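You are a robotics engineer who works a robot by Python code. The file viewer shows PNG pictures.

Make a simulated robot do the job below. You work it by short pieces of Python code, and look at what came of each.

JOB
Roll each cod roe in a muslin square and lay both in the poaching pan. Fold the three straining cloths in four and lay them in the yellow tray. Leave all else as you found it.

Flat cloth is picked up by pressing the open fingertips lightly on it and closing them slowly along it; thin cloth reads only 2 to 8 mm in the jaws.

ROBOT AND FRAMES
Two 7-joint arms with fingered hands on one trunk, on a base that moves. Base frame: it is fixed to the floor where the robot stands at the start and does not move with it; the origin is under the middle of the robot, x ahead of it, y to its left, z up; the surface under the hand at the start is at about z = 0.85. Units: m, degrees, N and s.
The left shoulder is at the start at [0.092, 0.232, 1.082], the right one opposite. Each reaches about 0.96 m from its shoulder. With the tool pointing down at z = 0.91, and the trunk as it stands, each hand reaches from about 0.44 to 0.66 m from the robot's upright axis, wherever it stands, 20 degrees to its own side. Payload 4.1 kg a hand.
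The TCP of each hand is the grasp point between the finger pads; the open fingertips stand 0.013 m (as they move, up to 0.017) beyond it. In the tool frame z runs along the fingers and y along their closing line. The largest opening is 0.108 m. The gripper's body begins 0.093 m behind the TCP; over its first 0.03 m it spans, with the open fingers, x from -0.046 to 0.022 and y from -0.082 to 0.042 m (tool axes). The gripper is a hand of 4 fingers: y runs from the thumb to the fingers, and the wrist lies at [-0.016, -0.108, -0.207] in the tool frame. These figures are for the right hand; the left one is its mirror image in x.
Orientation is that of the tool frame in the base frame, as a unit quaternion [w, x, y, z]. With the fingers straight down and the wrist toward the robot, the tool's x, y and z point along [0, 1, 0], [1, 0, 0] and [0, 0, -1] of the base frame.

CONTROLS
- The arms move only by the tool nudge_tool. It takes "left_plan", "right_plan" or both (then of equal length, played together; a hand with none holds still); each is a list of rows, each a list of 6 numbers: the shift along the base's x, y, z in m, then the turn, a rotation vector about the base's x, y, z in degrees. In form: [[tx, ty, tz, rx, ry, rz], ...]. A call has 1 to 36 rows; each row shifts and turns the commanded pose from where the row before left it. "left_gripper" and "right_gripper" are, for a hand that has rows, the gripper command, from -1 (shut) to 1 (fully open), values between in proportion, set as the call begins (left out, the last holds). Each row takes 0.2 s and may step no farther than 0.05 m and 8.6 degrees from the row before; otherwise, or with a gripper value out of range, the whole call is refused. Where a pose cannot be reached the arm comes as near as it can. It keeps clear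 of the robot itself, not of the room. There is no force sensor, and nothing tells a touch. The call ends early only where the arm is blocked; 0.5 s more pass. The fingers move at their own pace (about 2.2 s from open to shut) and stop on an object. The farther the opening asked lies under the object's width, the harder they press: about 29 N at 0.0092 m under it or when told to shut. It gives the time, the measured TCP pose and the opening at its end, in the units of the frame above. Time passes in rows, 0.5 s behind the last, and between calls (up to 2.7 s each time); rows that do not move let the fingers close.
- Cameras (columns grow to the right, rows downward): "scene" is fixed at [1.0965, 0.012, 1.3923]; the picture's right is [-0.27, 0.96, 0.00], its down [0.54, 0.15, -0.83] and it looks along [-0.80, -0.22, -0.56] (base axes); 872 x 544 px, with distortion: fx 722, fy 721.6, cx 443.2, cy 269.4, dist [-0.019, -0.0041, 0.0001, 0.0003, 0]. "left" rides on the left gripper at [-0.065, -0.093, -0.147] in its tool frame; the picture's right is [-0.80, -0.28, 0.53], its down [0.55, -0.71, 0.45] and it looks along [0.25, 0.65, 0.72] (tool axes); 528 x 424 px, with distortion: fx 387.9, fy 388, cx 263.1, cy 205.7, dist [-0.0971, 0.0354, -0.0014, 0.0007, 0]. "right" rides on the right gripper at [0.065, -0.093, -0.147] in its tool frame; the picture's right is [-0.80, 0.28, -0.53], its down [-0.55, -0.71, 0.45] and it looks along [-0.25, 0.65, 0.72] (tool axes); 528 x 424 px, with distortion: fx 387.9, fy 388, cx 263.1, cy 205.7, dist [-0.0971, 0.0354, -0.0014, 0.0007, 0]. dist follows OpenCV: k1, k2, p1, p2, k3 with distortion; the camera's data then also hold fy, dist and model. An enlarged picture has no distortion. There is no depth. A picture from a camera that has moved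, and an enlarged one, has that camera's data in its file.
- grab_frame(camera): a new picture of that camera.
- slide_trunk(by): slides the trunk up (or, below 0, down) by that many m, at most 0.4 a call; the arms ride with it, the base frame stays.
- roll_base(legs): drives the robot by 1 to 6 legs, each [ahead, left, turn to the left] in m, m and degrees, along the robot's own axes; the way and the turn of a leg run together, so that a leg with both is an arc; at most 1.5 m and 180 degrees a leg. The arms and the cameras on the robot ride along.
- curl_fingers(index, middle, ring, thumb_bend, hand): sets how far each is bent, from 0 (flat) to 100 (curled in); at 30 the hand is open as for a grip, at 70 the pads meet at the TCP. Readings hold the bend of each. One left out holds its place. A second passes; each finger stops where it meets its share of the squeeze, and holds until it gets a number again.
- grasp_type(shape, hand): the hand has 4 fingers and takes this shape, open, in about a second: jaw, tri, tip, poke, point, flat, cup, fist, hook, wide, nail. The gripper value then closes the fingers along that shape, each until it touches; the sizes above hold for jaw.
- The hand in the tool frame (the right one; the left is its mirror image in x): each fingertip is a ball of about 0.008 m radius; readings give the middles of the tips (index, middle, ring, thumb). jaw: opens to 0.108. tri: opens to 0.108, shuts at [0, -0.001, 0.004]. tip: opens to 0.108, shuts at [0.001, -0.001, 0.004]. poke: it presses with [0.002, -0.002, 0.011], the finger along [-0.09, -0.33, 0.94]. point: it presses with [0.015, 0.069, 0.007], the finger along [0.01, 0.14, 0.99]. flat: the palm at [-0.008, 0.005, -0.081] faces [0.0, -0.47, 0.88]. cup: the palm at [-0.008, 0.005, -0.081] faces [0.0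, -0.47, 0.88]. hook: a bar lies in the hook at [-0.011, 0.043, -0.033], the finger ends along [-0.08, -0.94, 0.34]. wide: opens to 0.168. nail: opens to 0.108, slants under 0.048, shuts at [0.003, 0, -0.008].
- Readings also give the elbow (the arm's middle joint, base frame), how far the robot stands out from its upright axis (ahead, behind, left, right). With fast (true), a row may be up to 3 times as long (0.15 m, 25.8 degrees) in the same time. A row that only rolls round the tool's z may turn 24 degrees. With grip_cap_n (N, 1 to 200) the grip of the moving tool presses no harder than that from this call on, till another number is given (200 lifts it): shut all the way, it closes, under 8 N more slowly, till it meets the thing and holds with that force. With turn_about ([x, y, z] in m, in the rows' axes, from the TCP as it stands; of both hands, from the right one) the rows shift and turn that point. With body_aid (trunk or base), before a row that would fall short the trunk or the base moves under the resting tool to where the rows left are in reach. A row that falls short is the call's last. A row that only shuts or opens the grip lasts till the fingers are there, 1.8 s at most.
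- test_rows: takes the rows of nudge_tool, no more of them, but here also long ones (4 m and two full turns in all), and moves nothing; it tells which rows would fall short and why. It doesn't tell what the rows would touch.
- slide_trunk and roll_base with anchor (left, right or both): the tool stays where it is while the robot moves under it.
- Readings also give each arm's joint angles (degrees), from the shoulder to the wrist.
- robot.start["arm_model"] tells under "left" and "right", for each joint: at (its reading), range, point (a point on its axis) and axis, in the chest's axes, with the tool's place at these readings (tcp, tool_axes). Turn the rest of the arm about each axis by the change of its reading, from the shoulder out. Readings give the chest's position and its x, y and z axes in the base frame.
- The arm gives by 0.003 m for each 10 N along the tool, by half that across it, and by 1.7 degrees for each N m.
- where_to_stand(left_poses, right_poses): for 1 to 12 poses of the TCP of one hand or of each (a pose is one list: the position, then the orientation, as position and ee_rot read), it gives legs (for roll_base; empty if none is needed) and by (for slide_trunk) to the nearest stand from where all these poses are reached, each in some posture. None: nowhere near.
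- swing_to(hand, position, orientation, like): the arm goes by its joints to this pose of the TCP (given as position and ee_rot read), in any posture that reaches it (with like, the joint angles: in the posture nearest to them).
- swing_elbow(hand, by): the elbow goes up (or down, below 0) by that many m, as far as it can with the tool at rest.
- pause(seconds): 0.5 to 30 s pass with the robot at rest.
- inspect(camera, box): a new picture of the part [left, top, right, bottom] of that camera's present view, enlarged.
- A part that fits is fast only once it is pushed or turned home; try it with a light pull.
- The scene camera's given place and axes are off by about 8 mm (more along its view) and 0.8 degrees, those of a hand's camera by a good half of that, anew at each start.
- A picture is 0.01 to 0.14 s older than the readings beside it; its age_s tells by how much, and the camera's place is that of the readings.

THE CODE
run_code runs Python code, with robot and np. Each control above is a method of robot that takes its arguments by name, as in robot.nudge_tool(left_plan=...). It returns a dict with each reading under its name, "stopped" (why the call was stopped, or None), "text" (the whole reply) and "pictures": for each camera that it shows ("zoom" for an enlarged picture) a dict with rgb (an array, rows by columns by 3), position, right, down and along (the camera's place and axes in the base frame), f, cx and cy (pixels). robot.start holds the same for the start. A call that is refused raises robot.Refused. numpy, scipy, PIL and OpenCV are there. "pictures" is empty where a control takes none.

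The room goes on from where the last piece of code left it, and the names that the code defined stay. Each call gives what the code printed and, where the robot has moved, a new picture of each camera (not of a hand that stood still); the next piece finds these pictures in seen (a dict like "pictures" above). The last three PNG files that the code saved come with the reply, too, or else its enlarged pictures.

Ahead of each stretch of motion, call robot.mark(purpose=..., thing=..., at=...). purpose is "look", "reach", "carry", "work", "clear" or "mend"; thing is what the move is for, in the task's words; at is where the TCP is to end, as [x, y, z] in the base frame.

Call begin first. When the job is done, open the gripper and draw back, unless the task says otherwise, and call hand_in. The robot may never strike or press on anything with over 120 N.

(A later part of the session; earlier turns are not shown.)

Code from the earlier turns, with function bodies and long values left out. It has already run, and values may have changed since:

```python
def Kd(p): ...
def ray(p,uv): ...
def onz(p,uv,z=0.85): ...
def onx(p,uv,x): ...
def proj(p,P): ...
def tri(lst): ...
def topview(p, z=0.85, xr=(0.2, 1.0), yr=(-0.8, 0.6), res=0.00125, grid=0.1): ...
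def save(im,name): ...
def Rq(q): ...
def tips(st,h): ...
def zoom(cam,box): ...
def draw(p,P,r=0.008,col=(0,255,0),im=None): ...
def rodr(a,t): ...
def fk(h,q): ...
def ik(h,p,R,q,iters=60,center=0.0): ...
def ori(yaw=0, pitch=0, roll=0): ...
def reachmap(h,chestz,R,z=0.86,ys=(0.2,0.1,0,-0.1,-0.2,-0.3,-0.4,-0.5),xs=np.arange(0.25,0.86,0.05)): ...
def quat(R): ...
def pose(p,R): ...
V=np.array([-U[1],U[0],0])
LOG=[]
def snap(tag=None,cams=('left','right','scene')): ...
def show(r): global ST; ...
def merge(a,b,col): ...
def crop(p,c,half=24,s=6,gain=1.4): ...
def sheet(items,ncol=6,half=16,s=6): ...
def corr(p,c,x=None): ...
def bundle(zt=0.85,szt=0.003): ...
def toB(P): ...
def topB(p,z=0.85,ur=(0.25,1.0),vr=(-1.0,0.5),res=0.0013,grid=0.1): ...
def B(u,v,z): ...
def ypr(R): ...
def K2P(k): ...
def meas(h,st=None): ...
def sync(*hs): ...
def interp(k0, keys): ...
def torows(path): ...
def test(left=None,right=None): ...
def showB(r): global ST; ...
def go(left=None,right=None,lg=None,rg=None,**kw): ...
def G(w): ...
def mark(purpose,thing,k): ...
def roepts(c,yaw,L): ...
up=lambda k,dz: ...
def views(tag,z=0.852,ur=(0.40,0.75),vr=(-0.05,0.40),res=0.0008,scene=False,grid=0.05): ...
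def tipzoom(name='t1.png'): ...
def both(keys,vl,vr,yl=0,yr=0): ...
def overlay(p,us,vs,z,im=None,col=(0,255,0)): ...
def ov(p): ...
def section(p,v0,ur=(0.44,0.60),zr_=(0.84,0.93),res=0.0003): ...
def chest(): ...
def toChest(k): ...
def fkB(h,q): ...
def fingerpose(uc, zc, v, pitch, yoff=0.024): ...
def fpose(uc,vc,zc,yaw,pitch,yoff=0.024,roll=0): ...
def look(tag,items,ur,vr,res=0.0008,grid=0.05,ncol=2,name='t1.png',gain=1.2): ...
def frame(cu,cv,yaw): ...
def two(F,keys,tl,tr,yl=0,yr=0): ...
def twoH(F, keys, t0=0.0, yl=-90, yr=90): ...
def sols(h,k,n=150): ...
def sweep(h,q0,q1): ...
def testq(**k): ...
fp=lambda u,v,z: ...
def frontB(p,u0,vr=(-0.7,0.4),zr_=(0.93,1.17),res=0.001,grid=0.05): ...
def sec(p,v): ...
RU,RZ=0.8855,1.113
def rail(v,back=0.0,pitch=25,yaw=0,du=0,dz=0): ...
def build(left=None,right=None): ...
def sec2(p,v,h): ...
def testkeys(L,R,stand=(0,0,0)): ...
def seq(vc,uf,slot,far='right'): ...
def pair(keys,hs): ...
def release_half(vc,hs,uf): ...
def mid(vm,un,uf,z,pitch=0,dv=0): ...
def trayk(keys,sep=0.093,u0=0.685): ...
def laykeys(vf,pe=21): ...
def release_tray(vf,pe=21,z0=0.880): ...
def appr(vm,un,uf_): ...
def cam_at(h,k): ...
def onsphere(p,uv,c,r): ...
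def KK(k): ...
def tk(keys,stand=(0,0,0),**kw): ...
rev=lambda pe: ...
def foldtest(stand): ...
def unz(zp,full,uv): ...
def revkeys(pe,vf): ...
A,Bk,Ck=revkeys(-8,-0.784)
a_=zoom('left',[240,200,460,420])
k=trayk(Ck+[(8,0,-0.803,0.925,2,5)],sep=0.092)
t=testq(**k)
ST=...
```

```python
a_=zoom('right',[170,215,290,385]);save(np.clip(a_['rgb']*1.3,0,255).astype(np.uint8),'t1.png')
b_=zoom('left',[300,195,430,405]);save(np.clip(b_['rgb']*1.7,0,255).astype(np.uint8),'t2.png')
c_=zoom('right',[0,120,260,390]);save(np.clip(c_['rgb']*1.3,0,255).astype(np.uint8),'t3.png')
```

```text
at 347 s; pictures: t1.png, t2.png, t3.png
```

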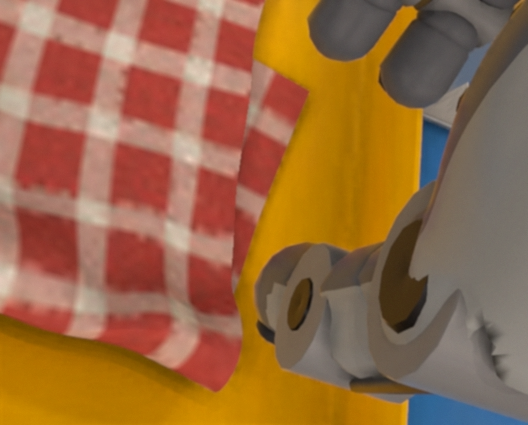

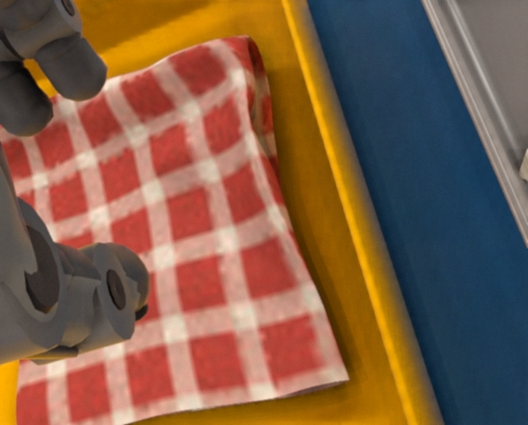

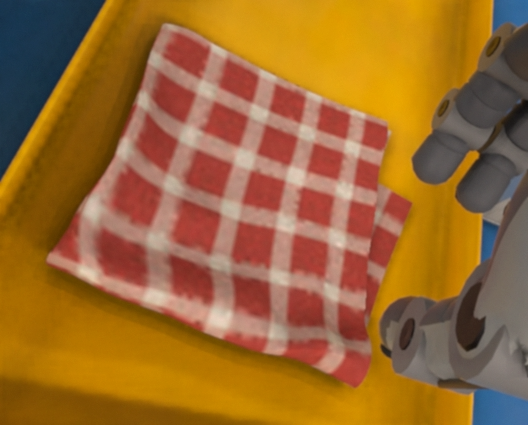

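```python
a=[0.686,-0.796,0.866,-90,0,0];b=[0.778,-0.799,0.866,90,0,0]
k=dict(left=[(6,[0.683,-0.77,0.945,-87,1,0]),(11,up(a,0.03))],right=[(6,[0.774,-0.799,0.945,87,0,0]),(11,up(b,0.03))])
print(testq(**k))
fw=trayk([(0,0,-0.77,0.96,4,4),(0,0,-0.735,1.012,10,7),(0,0,-0.695,0.97,16,7),(0,0,-0.6,0.945,18,7),(0,0,-0.53,0.882,18,7)],sep=0.092)
print(testkeys([x[1] for x in k['left']]+[a,up(a,0.035)]+KK(fw)[0],[x[1] for x in k['right']]+[b,up(b,0.035)]+KK(fw)[1]))
Pz=LOG[-1][1]
save(np.hstack([np.clip(topB(corr(Pz[c],c),z,(0.62,0.87),(-0.9,-0.76),0.0005,0.02)*1.4,0,255).astype(np.uint8) for c,z in (('left',0.895),('left',0.868),('right',0.868),('right',0.854))]),'t1.png')
```

```text
every row is in reach
every row is in reach
at 347 s; pictures: scene, t1.png
```

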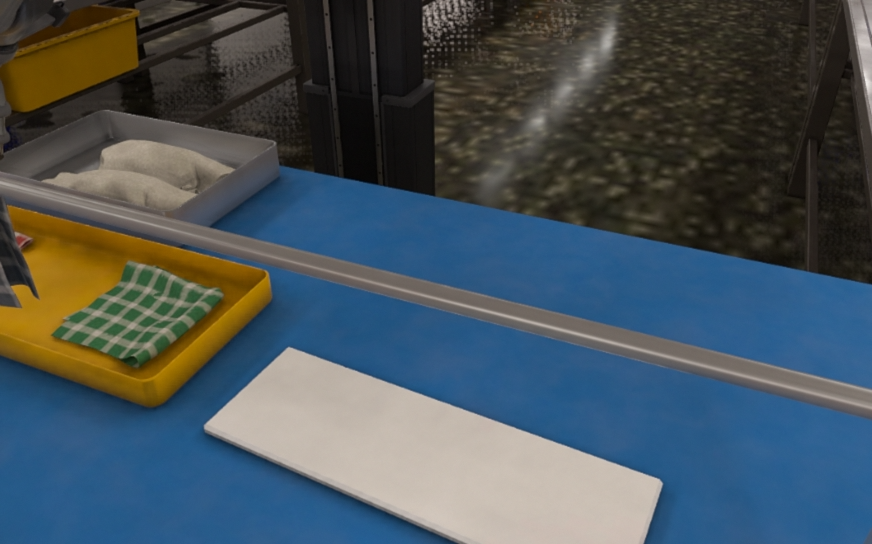

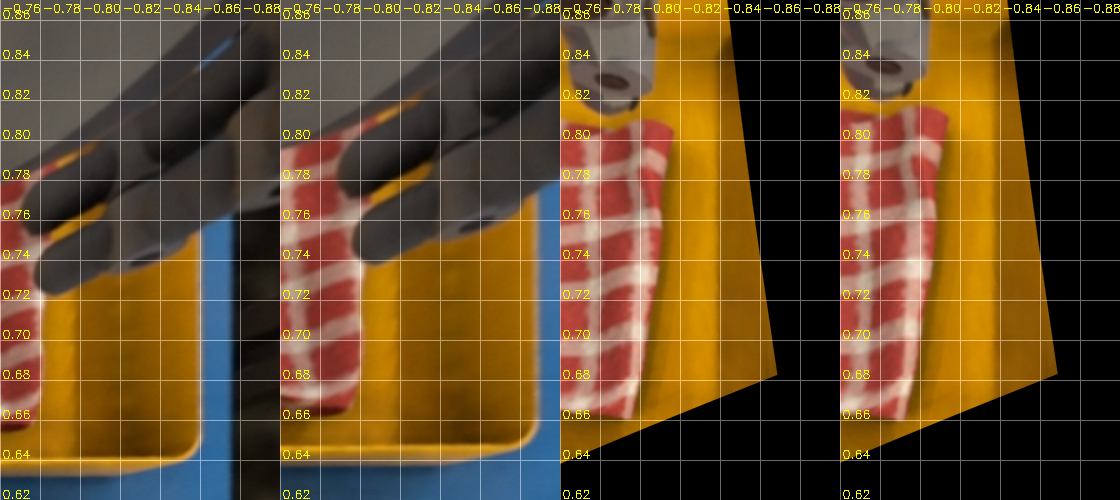

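```python
a=[0.686,-0.80,0.8665,-90,2,0];b=[0.778,-0.804,0.866,90,0,0]
k=dict(left=[(6,[0.683,-0.775,0.945,-87,2,0]),(11,up(a,0.03)),(14,up(a,0.007)),(16,a)],right=[(6,[0.774,-0.802,0.945,87,0,0]),(11,up(b,0.03)),(14,up(b,0.007)),(16,b)])
t=testq(**k);print(t)
if t.startswith('every'):
    mark('mend','red straining cloth',up(b,0.035))
    ST=go(**k,lg=G(0.035),rg=G(0.035))
    for h in ['left','right']: print(h, np.round(toB(tips(ST,h)),4))
    P=look('red_re2',[('left',0.866),('right',0.866)],(0.62,0.87),(-0.89,-0.62),0.0006,name='t2.png')
```

```text
every row is in reach
t 350.6 stopped None chest z 1.3325
  left [ 0.6854 -0.7981  0.8688] [-90.    1.8   0.3] err mm [-0.6  1.9  2.3] w 0.0352 bend [57.0, 57.0, 57.0, 57.0] q [73.0, -16.5, -102.3, 18.8, -40.2, 37.5, 112.6]
  right [ 0.7774 -0.802   0.8677] [90.   0.2 -0.2] err mm [-0.6  2.   1.7] w 0.035 bend [57.0, 57.0, 57.0, 57.0] q [56.2, 55.5, -73.1, 68.7, 123.8, -57.9, -84.8]
  >> left joints allow a turn about the tool's z of: [0.0, -30.0] | right joints allow a turn about the tool's z of: [40.0, -110.0]
left [[ 0.6764 -0.8232  0.8656]
 [ 0.6953 -0.8242  0.8656]
 [ 0.7135 -0.8247  0.87  ]
 [ 0.6876 -0.7727  0.8647]]
right [[ 0.7686 -0.777   0.8636]
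 [ 0.787  -0.7775  0.8636]
 [ 0.8052 -0.7757  0.8683]
 [ 0.7791 -0.8284  0.8642]]
at 351 s; pictures: scene, right, left, t2.png
```

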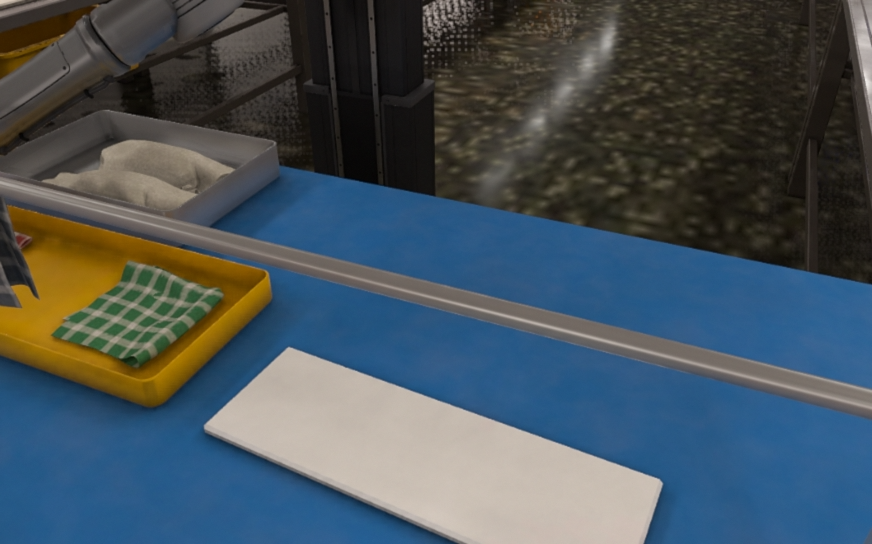

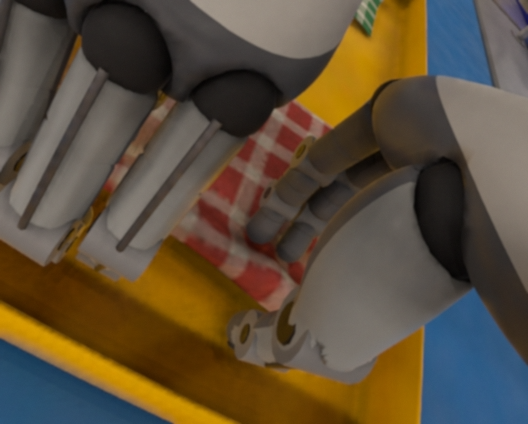

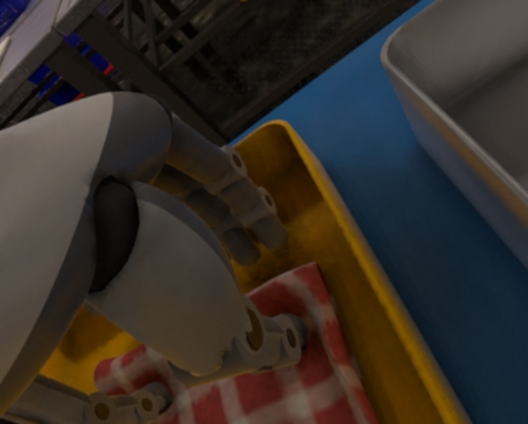

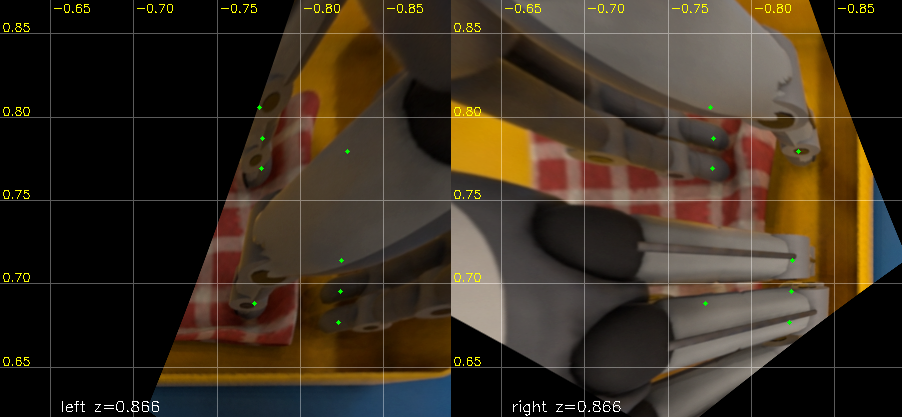

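```python
a2=up(a,0.035);b2=up(b,0.035);a2[1]+=0.012;b2[1]+=0.015
ST=go(left=[(8,a),(12,a2)],right=[(8,b),(12,b2)],lg=-1,rg=-1,grip_cap_n=15)
tipzoom()
```

```text
t 355.0 stopped None chest z 1.331
  left [ 0.6848 -0.7843  0.8995] [-90.2   1.9   0.1] err mm [-1.2  3.7 -2. ] w 0.0004 bend [70.0, 71.0, 72.0, 68.0] q [80.1, -7.9, -106.7, 36.5, -38.1, 31.2, 120.7]
  right [ 0.7769 -0.7869  0.8993] [90.   0.  -0.1] err mm [-1.1  2.1 -1.7] w 0.0 bend [70.0, 70.0, 72.0, 69.0] q [58.7, 58.5, -74.0, 75.6, 122.9, -56.7, -79.2]
  >> left joints allow a turn about the tool's z of: [10.0, -30.0] | right joints allow a turn about the tool's z of: [30.0, -120.0]
at 355 s; pictures: scene, right, left, t1.png
```

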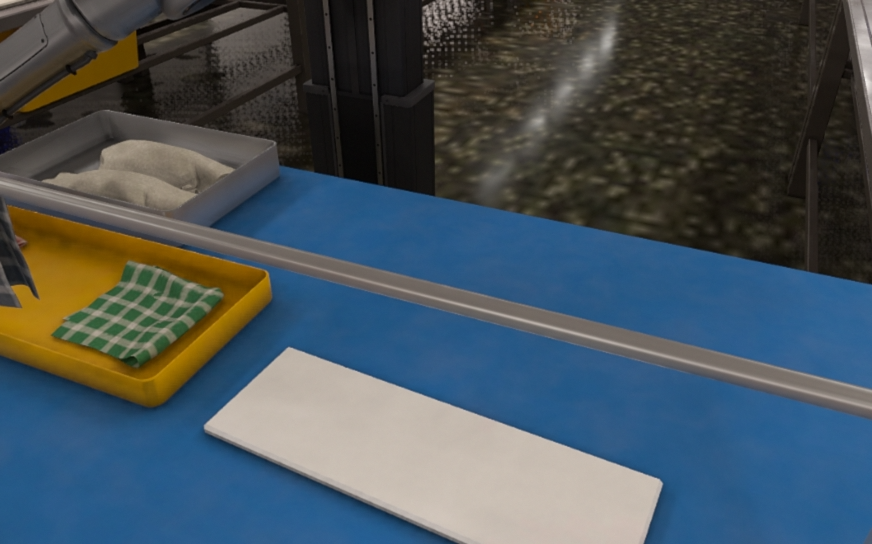

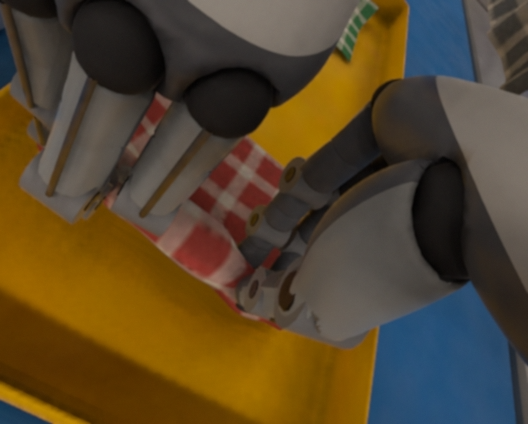

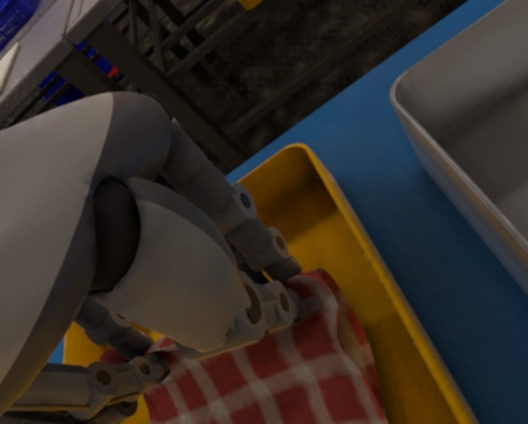

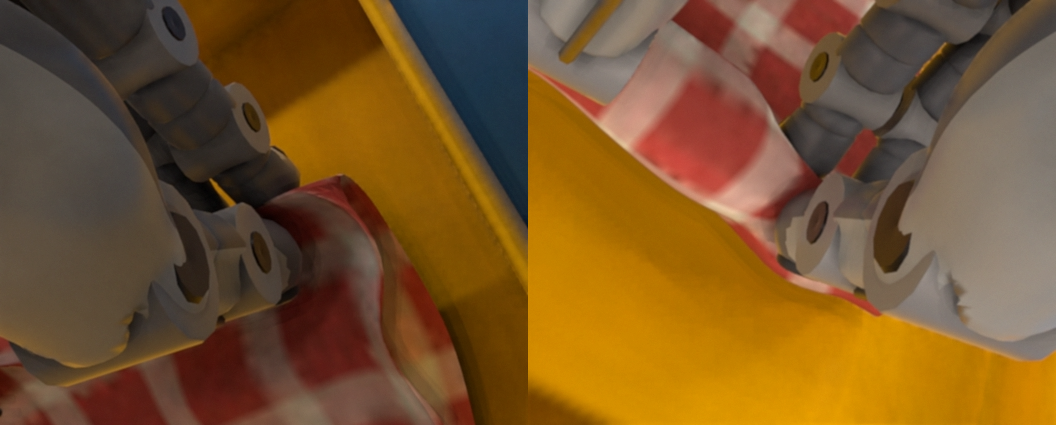

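```python
k=trayk([(5,0,-0.762,0.96,5,4),(10,0,-0.742,1.012,10,7)],sep=0.092)
t=testq(**k);print(t)
if t.startswith('every'):
    mark('mend','red straining cloth',k['right'][-1][1])
    ST=go(**k)
    P=snap('red_hang2')
    m=meas('left');mr=meas('right');lc=corr(P['left'],'left');rc=corr(P['right'],'right')
    save(np.clip(np.hstack([P['left']['rgb'],P['right']['rgb']])*1.4,0,255).astype(np.uint8),'t1.png')
```

```text
every row is in reach
t 357.7 stopped None chest z 1.3297
  left [ 0.6829 -0.7388  1.0111] [-90.1   9.7   7.2] err mm [-2.1  3.2 -0.9] w 0.0004 bend [70.0, 71.0, 72.0, 68.0] q [92.6, 11.6, -106.9, 70.9, -45.1, 12.9, 133.0]
  right [ 0.7776 -0.7402  1.0123] [89.9 -9.8 -7. ] err mm [0.6 1.8 0.3] w 0.0 bend [70.0, 70.0, 72.0, 69.0] q [73.2, 66.7, -83.0, 100.3, 106.9, -49.7, -53.0]
  >> left joints allow a turn about the tool's z of: [70.0, -40.0] | right joints allow a turn about the tool's z of: [80.0, -120.0]
at 358 s; pictures: scene, right, left, t1.png
```

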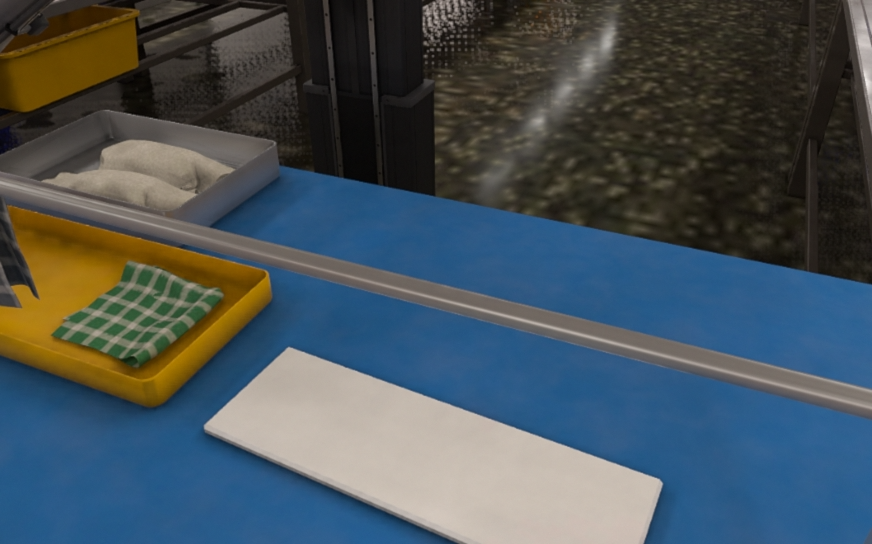

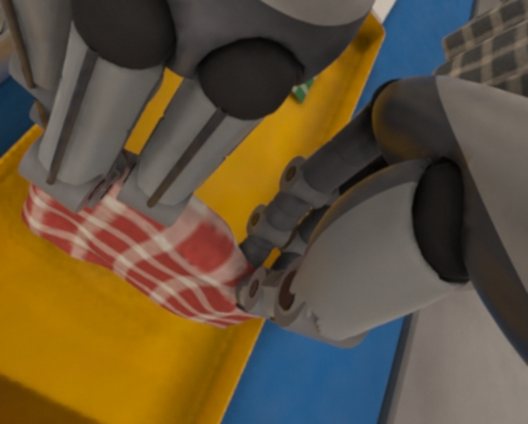

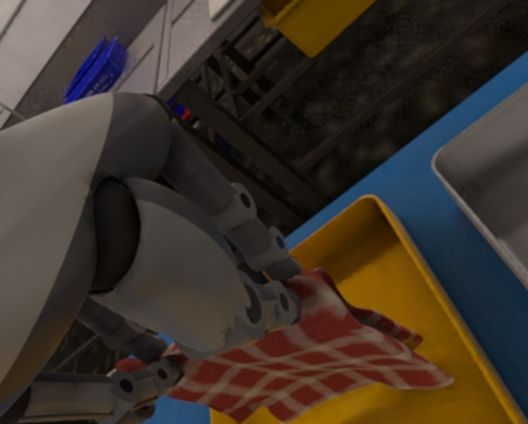

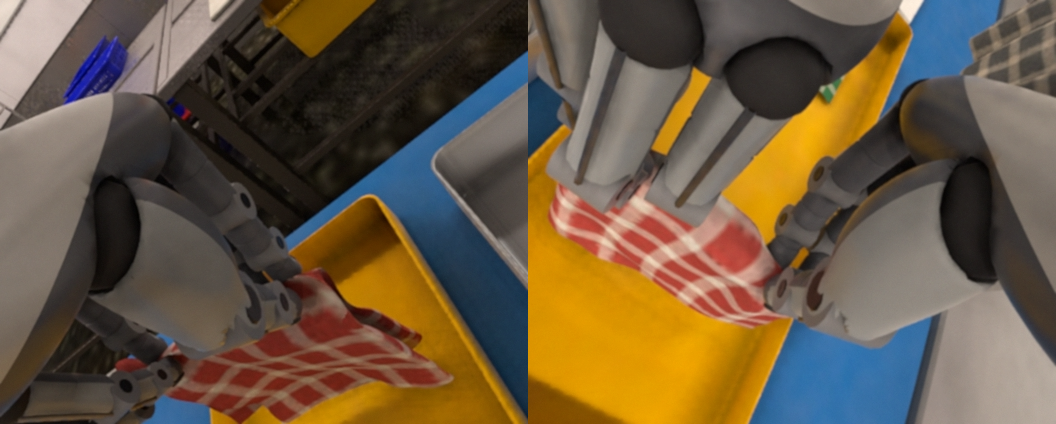

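```python
X,e=tri([(lc,(422,339)),(rc,(28,229))]);print('near -v',toB(X)[0]-m[:3],e)
for r_ in (0.13,0.14): print('near +v',[x-m[:3] for x in onsphere(lc,(453,380),B(*m[:3]),r_)][1],'far +v',[x-m[:3] for x in onsphere(lc,(283,424),B(*mr[:3]),r_)][1],'far -v',[x-m[:3] for x in onsphere(rc,(222,326),B(*mr[:3]),r_)][1])
A=[(2,0,-0.728,0.995,13,7),(4,0,-0.71,0.98,15,7),(6,0,-0.688,0.971,16,7),(9,0,-0.655,0.967,17,7),(12,0,-0.622,0.959,18,7),(14,0,-0.602,0.949,18,7)]
Bk=[(4,0.002,-0.567,0.92,20,7),(9,0.003,-0.531,0.882,20,7)]
print(testq(**trayk(A+[(x[0]+14,)+x[1:] for x in Bk],sep=0.092)))
```

```text
near -v [-0.0098 -0.012  -0.1623] [0.0007419778516207005, 0.0007419778516207161]
near +v [-0.0255  0.0356 -0.1224] far +v [ 0.1046  0.0091 -0.128 ] far -v [ 0.143  -0.0033 -0.1194]
near +v [-0.0227  0.0317 -0.1345] far +v [ 0.1118  0.0051 -0.1376] far -v [ 0.1473 -0.0012 -0.1285]
every row is in reach
at 359 s; pictures: scene
```

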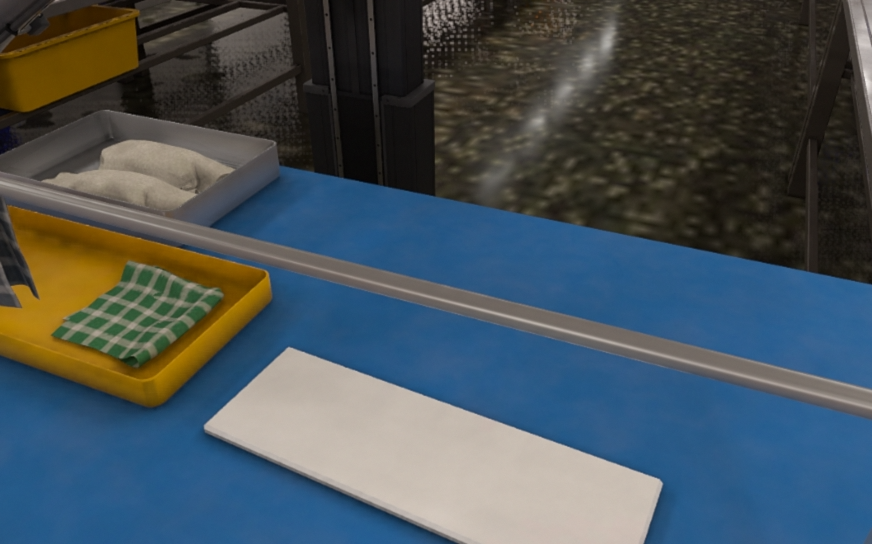

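```python
mark('mend','red straining cloth',[0.78,-0.531,0.882])
ST=go(**trayk(A,sep=0.092))
P=look('red_vault2',[('left',0.856),('right',0.856)],(0.62,0.87),(-0.78,-0.48),0.0007,name='t3.png')
a_=zoom('left',[260,190,460,400]);save(np.clip(a_['rgb']*1.7,0,255).astype(np.uint8),'t1.png')
```

```text
t 362.8 stopped None chest z 1.3295
  left [ 0.6836 -0.5985  0.9487] [-90.2  17.7   7.1] err mm [-1.4  3.5 -0.3] w 0.0004 bend [70.0, 71.0, 72.0, 68.0] q [70.1, 30.6, -95.9, 84.2, -50.2, 11.4, 112.5]
  right [ 0.7766 -0.5995  0.9488] [ 90.2 -17.8  -7. ] err mm [-0.4  2.5 -0.2] w 0.0 bend [70.0, 70.0, 72.0, 70.0] q [75.5, 48.0, -90.8, 99.7, 84.8, -47.9, -26.4]
  >> left joints allow a turn about the tool's z of: [80.0, -160.0] | right joints allow a turn about the tool's z of: [80.0, -130.0]
at 363 s; pictures: scene, right, left, t3.png, t1.png
```

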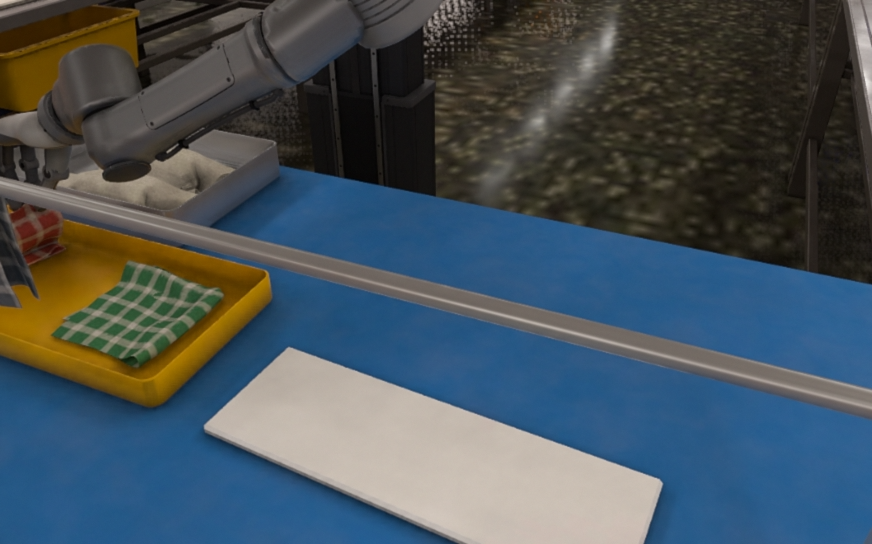

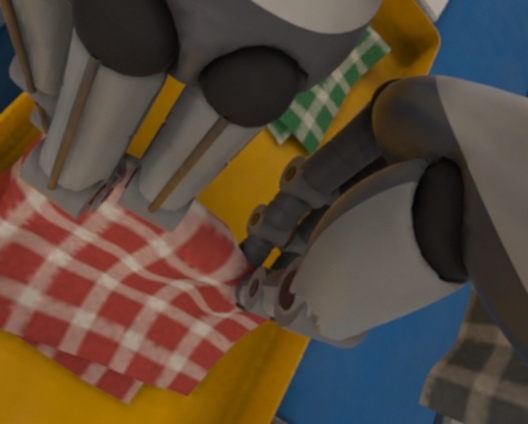

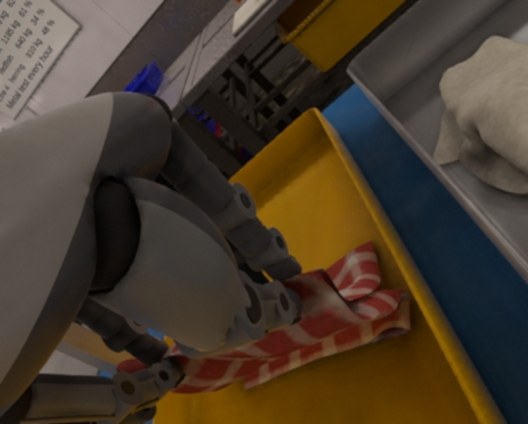

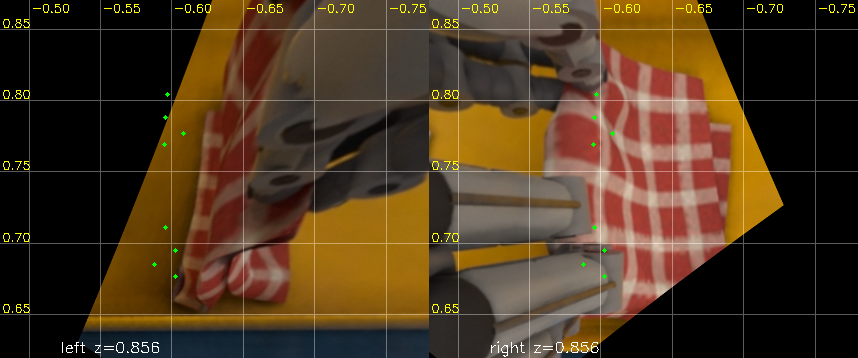

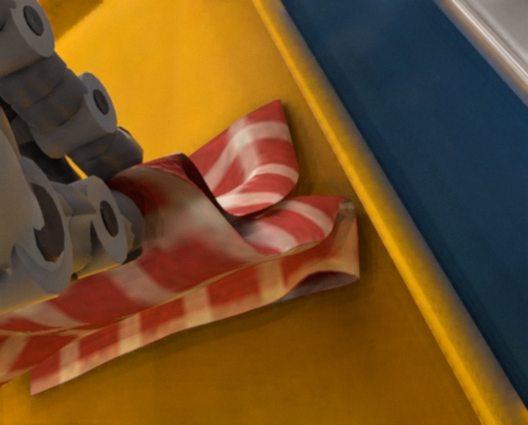

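```python
comb1=[(4,0,-0.625,1.015,19,7),(8,0,-0.72,1.047,23,7),(13,0,-0.885,1.047,28,7),(16,0,-0.912,1.012,28,7),(18,0,-0.90,0.987,28,7),(21,0,-0.85,0.975,26,7),(24,0,-0.79,0.96,22,7),(27,0,-0.725,0.945,20,7),(32,0.002,-0.61,0.937,20,7)]
k=trayk(comb1,sep=0.092)
print(testq(**k))
print(ST['right_elbow'],toB([ST['right_elbow']]))
# what stands to the right of the bench?
P_=LOG[-2][1]
print(LOG[-2][0],LOG[-3][0],LOG[-4][0])
X,e=tri([(corr(LOG[-2][1]['left'],'left'),(311,55)),(corr(LOG[-1][1]['left'],'left'),(326,69))]);print('bin corner',toB(X),e)
```

```text
every row is in reach
[0.286, -0.9914, 1.3138] [[ 0.558  -0.8851  1.3138]]
red_hang2 red_re2 red_rel2
bin corner [[ 0.6228 -1.96    0.5101]] [0.003694724416535116, 0.003694724416535126]
at 363 s; pictures: scene
```

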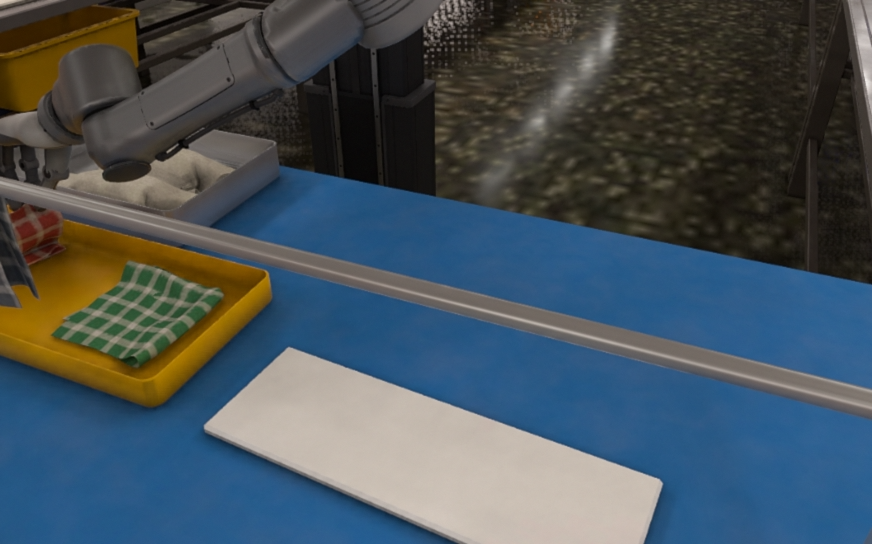

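```python
comb1=[(4,0,-0.625,1.015,19,7),(8,0,-0.72,1.047,23,7),(13,0,-0.89,1.05,28,7),(16,0,-0.922,1.035,28,7),(19,0,-0.915,0.992,28,7),(22,0,-0.86,0.976,26,7),(25,0,-0.795,0.96,22,7),(28,0,-0.725,0.945,20,7),(33,0.002,-0.61,0.937,20,7)]
k=trayk(comb1,sep=0.092)
t=testq(**k);print(t,len(build(**k)[1]['left']))
if t.startswith('every'):
    mark('mend','red straining cloth',[0.78,-0.531,0.882])
    ST=go(**k)
    P=look('red_comb',[('left',0.856),('right',0.856)],(0.62,0.87),(-0.78,-0.48),0.0007,name='t3.png')
    a_=zoom('left',[260,170,460,380]);save(np.clip(a_['rgb']*1.7,0,255).astype(np.uint8),'t1.png')
```

```text
every row is in reach 33
t 370.1 stopped None chest z 1.331
  left [ 0.6849 -0.6071  0.9361] [-90.2  20.    6.8] err mm [-2.1  2.9 -0.9] w 0.0004 bend [70.0, 71.0, 72.0, 68.0] q [69.5, 29.5, -101.2, 87.2, -15.7, 4.5, 78.5]
  right [ 0.7808 -0.6075  0.937 ] [ 90.  -19.7  -7. ] err mm [1.8 2.5 0. ] w 0.0 bend [70.0, 70.0, 72.0, 70.0] q [75.3, 46.8, -92.3, 97.9, 83.9, -48.2, -26.6]
  >> left joints allow a turn about the tool's z of: [80.0, -160.0] | right joints allow a turn about the tool's z of: [80.0, -120.0]
at 370 s; pictures: scene, right, left, t3.png, t1.png
```

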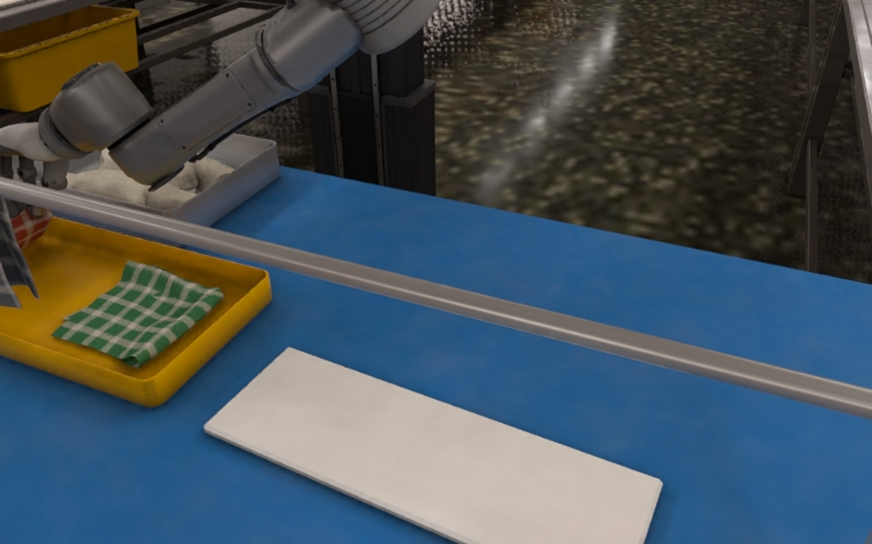

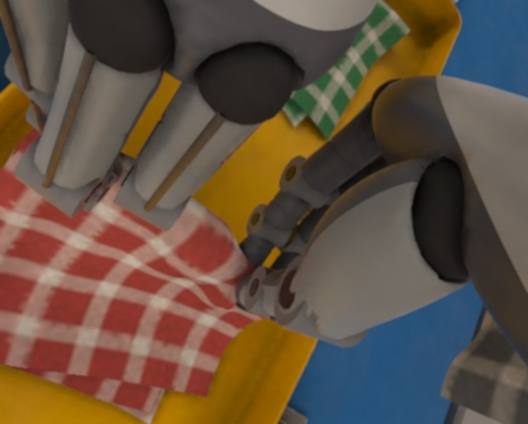

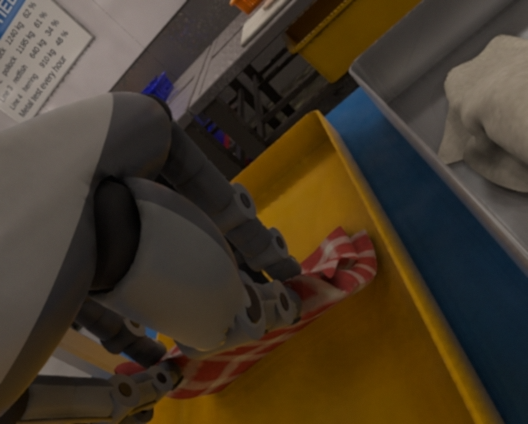

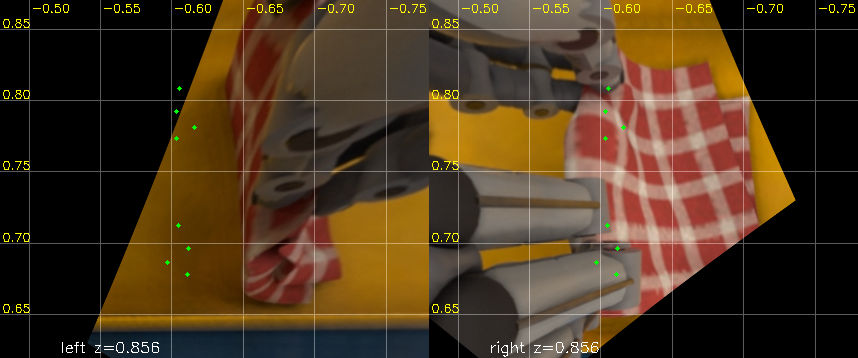

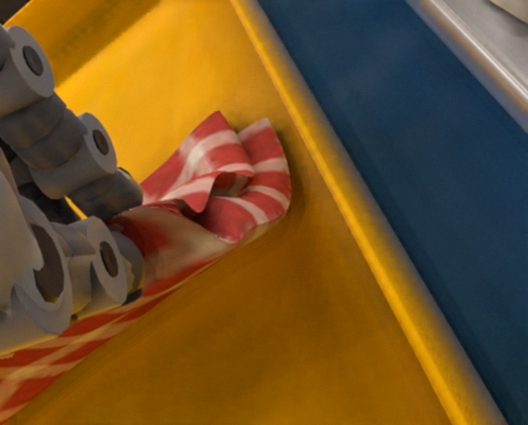

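```python
k=trayk([(4,0.002,-0.57,0.914,20,7),(8,0.002,-0.537,0.882,20,7)],sep=0.092)
ST=go(**k)
P=look('red_tray3',[('left',0.858),('right',0.858)],(0.62,0.87),(-0.72,-0.42),0.0007,name='t3.png')
for h in ['left','right']: print(h, np.round(toB(tips(ST,h)),4))
```

```text
t 375.9 stopped None chest z 1.3316
  left [ 0.6858 -0.5333  0.8807] [-90.2  20.    6.8] err mm [-1.2  3.7 -1.3] w 0.0004 bend [70.0, 71.0, 72.0, 68.0] q [59.3, 35.1, -97.1, 85.1, -18.2, 10.4, 70.2]
  right [ 0.7787 -0.5363  0.8804] [ 90.1 -19.8  -7. ] err mm [-0.3  0.7 -1.6] w 0.0 bend [70.0, 70.0, 72.0, 70.0] q [72.8, 35.4, -94.1, 89.7, 78.6, -46.0, -21.6]
  >> left joints allow a turn about the tool's z of: [80.0, -150.0] | right joints allow a turn about the tool's z of: [80.0, -80.0]
left [[ 0.6789 -0.5377  0.8761]
 [ 0.6969 -0.538   0.879 ]
 [ 0.7134 -0.5308  0.8849]
 [ 0.6873 -0.5235  0.8725]]
right [[ 0.7708 -0.5321  0.8728]
 [ 0.7898 -0.5326  0.8754]
 [ 0.806  -0.5342  0.8828]
 [ 0.7773 -0.5461  0.8802]]
at 376 s; pictures: scene, right, left, t3.png
```

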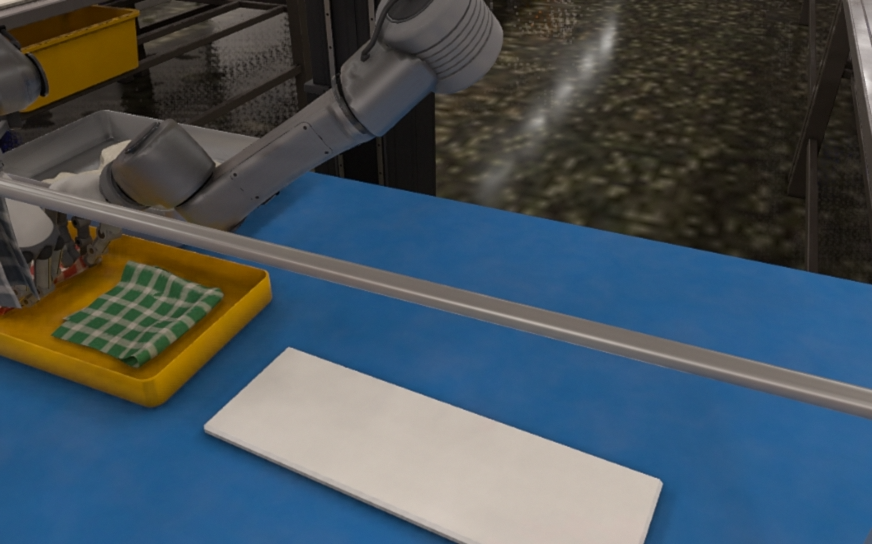

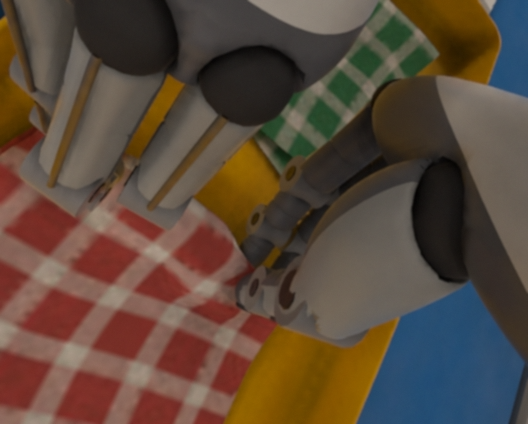

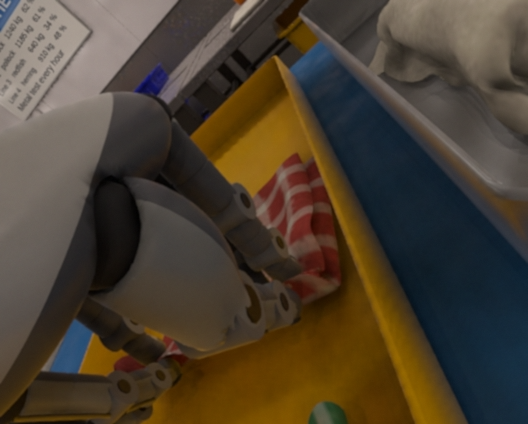

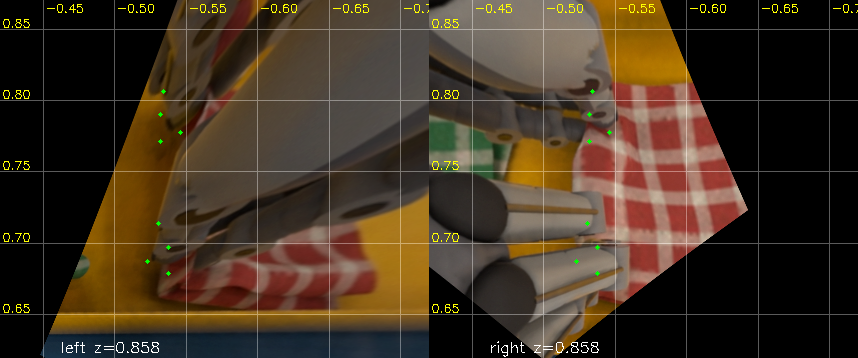

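```python
k=trayk([(4,0.002,-0.521,0.884,14,7),(6,0.002,-0.51,0.898,9,6)],sep=0.092)
k['left']+=[(12,[0.68,-0.465,1.0,-76,6,2])];k['right']+=[(12,[0.765,-0.575,1.0,76,0,0])]
t=testq(**k);print(t)
if t.startswith('every'):
    mark('clear','red straining cloth',k['right'][-1][1])
    ST=go(**k,lg=G(0.036),rg=G(0.036))
    P=look('red_rel3',[('left',0.858),('right',0.858)],(0.62,0.87),(-0.73,-0.42),0.0006,name='t3.png')
    a_=zoom('left',[200,60,400,280]);save(np.clip(a_['rgb']*1.7,0,255).astype(np.uint8),'t1.png')
```

```text
every row is in reach
t 379.1 stopped None chest z 1.3337
  left [ 0.6786 -0.4619  0.9987] [-76.3   6.    2.1] err mm [-1.4  3.1 -1.3] w 0.0383 bend [57.0, 56.0, 56.0, 55.0] q [91.7, 46.0, -122.4, 108.5, -8.5, -4.0, 93.8]
  right [ 0.7648 -0.5757  0.9985] [76.6  0.2  0. ] err mm [-0.2 -0.7 -1.5] w 0.0361 bend [56.0, 57.0, 56.0, 56.0] q [71.1, 54.8, -82.2, 104.6, 92.9, -38.1, -18.1]
  >> left joints allow a turn about the tool's z of: [360.0, -140.0] | right joints allow a turn about the tool's z of: [170.0, -160.0]
at 379 s; pictures: scene, right, left, t3.png, t1.png
```

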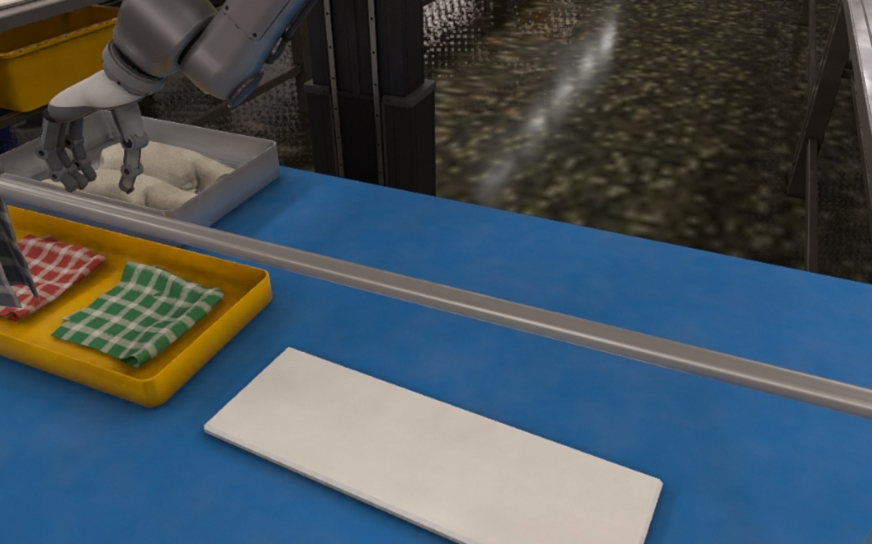

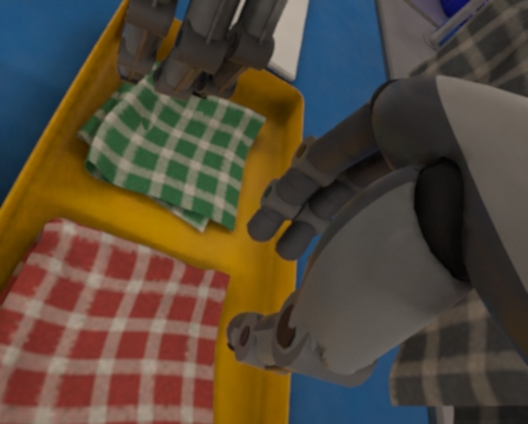

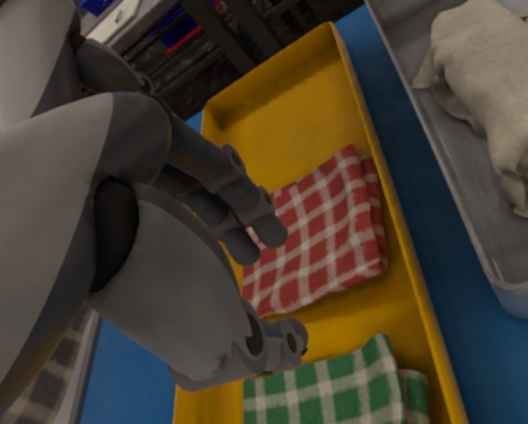

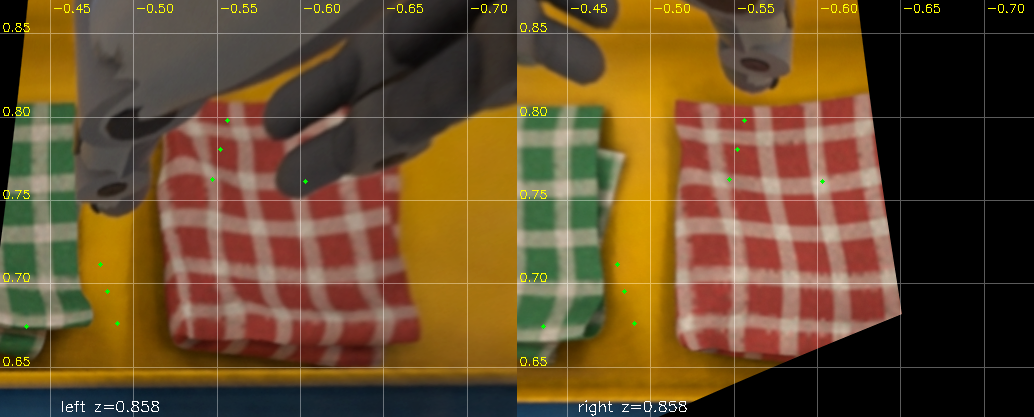

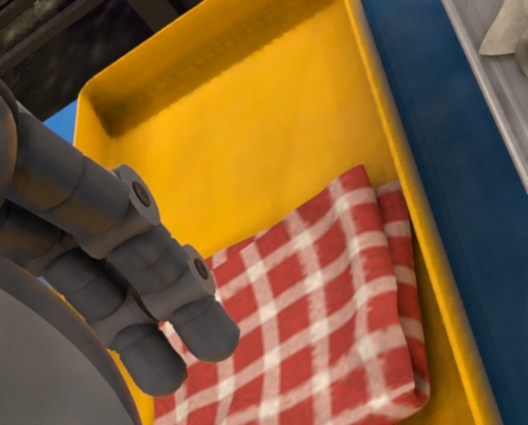

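```python
vL,vR=-0.378,-0.587
k=dict(left=[(5,[0.69,-0.385,1.07,-48,12,0]),(10,[0.77,-0.372,1.165,-14,21,0]),(14,rail(vL,0.075)),(17,rail(vL,0.035))],
       right=[(5,[0.76,-0.59,1.07,52,8,0]),(10,[0.785,-0.592,1.165,15,20,0]),(14,rail(vR,0.075)),(17,rail(vR,0.035))])
t=testq(**k);print(t)
if t.startswith('every'):
    mark('reach','grey straining cloth',rail(vR,0))
    ST=go(**k,lg=G(0.048),rg=G(0.048))
    P=look('grey_app',[('left',RZ+0.004),('right',RZ+0.004)],(0.80,0.97),(-0.70,-0.28),0.0006,ncol=1)
```

```text
every row is in reach
t 383.6 stopped None chest z 1.3318
  left [ 0.8697 -0.375   1.1445] [-0.4 25.1  0.1] err mm [-0.4  3.  -1.6] w 0.0479 bend [52.0, 52.0, 52.0, 52.0] q [102.3, 47.3, -119.8, 112.2, 19.0, -62.2, 125.7]
  right [ 0.87   -0.5866  1.1452] [ 0.1 25.1 -0.1] err mm [-0.1  0.4 -0.9] w 0.0462 bend [52.0, 52.0, 52.0, 54.0] q [60.8, 47.2, -66.2, 112.2, 12.3, -76.1, 82.9]
  >> left joints allow a turn about the tool's z of: [360.0, -90.0] | right joints allow a turn about the tool's z of: [50.0, -70.0]
at 384 s; pictures: scene, right, left, t1.png
```

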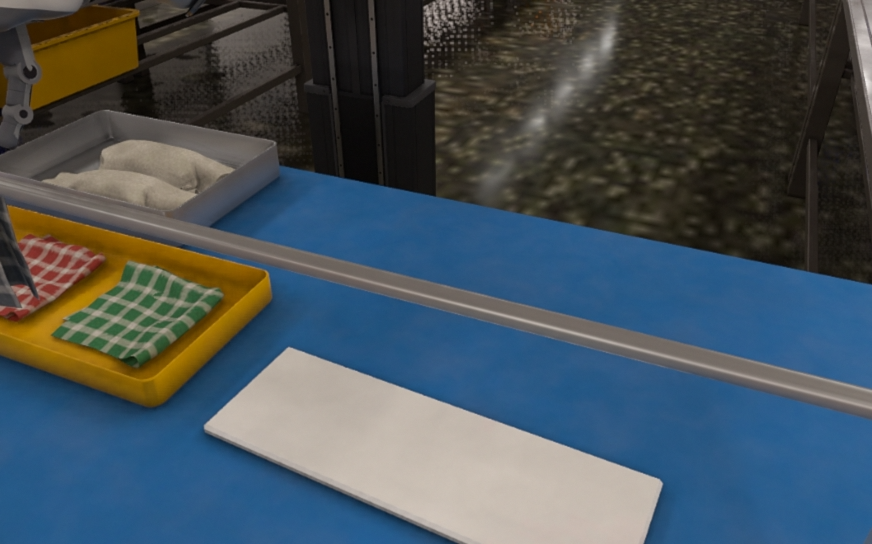

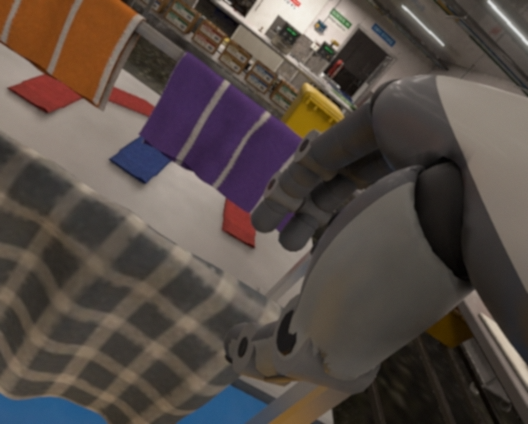

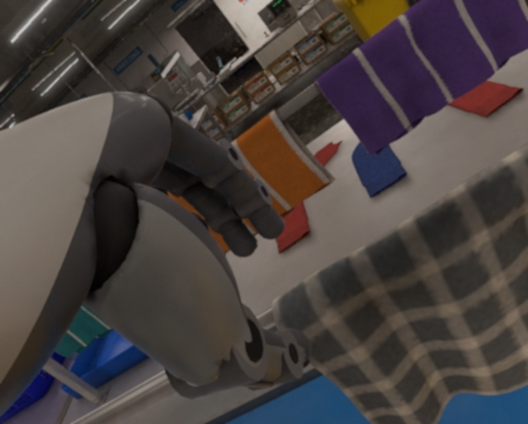

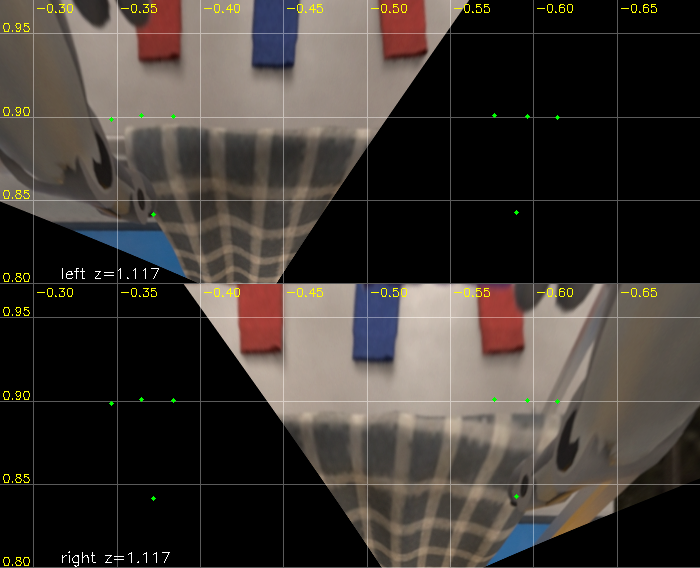

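```python
a_=zoom('scene',[0,180,90,320]);save(np.clip(a_['rgb']*1.4,0,255).astype(np.uint8),'t1.png')
b_=zoom('right',[190,250,330,400]);save(np.clip(b_['rgb']*1.4,0,255).astype(np.uint8),'t2.png')
sc=corr(P['scene'],'scene')
def onv(p,uv,v0):
    d=ray(p,uv)[0];o=np.array(p['position']);s=(v0-toB(o)[0][1])/(d@V);return toB(o+s*d)[0]
for uv in ((38.5,297),(20.5,307)):
    print([np.round(onv(sc,uv,v0),4) for v0 in (-0.345,-0.355,-0.365)])
```

```text
[array([ 0.8803, -0.345 ,  0.9939]), array([ 0.8739, -0.355 ,  0.9868]), array([ 0.8675, -0.365 ,  0.9797])]
[array([ 0.8998, -0.345 ,  0.9958]), array([ 0.8937, -0.355 ,  0.9887]), array([ 0.8877, -0.365 ,  0.9816])]
at 384 s; pictures: t1.png, t2.png
```

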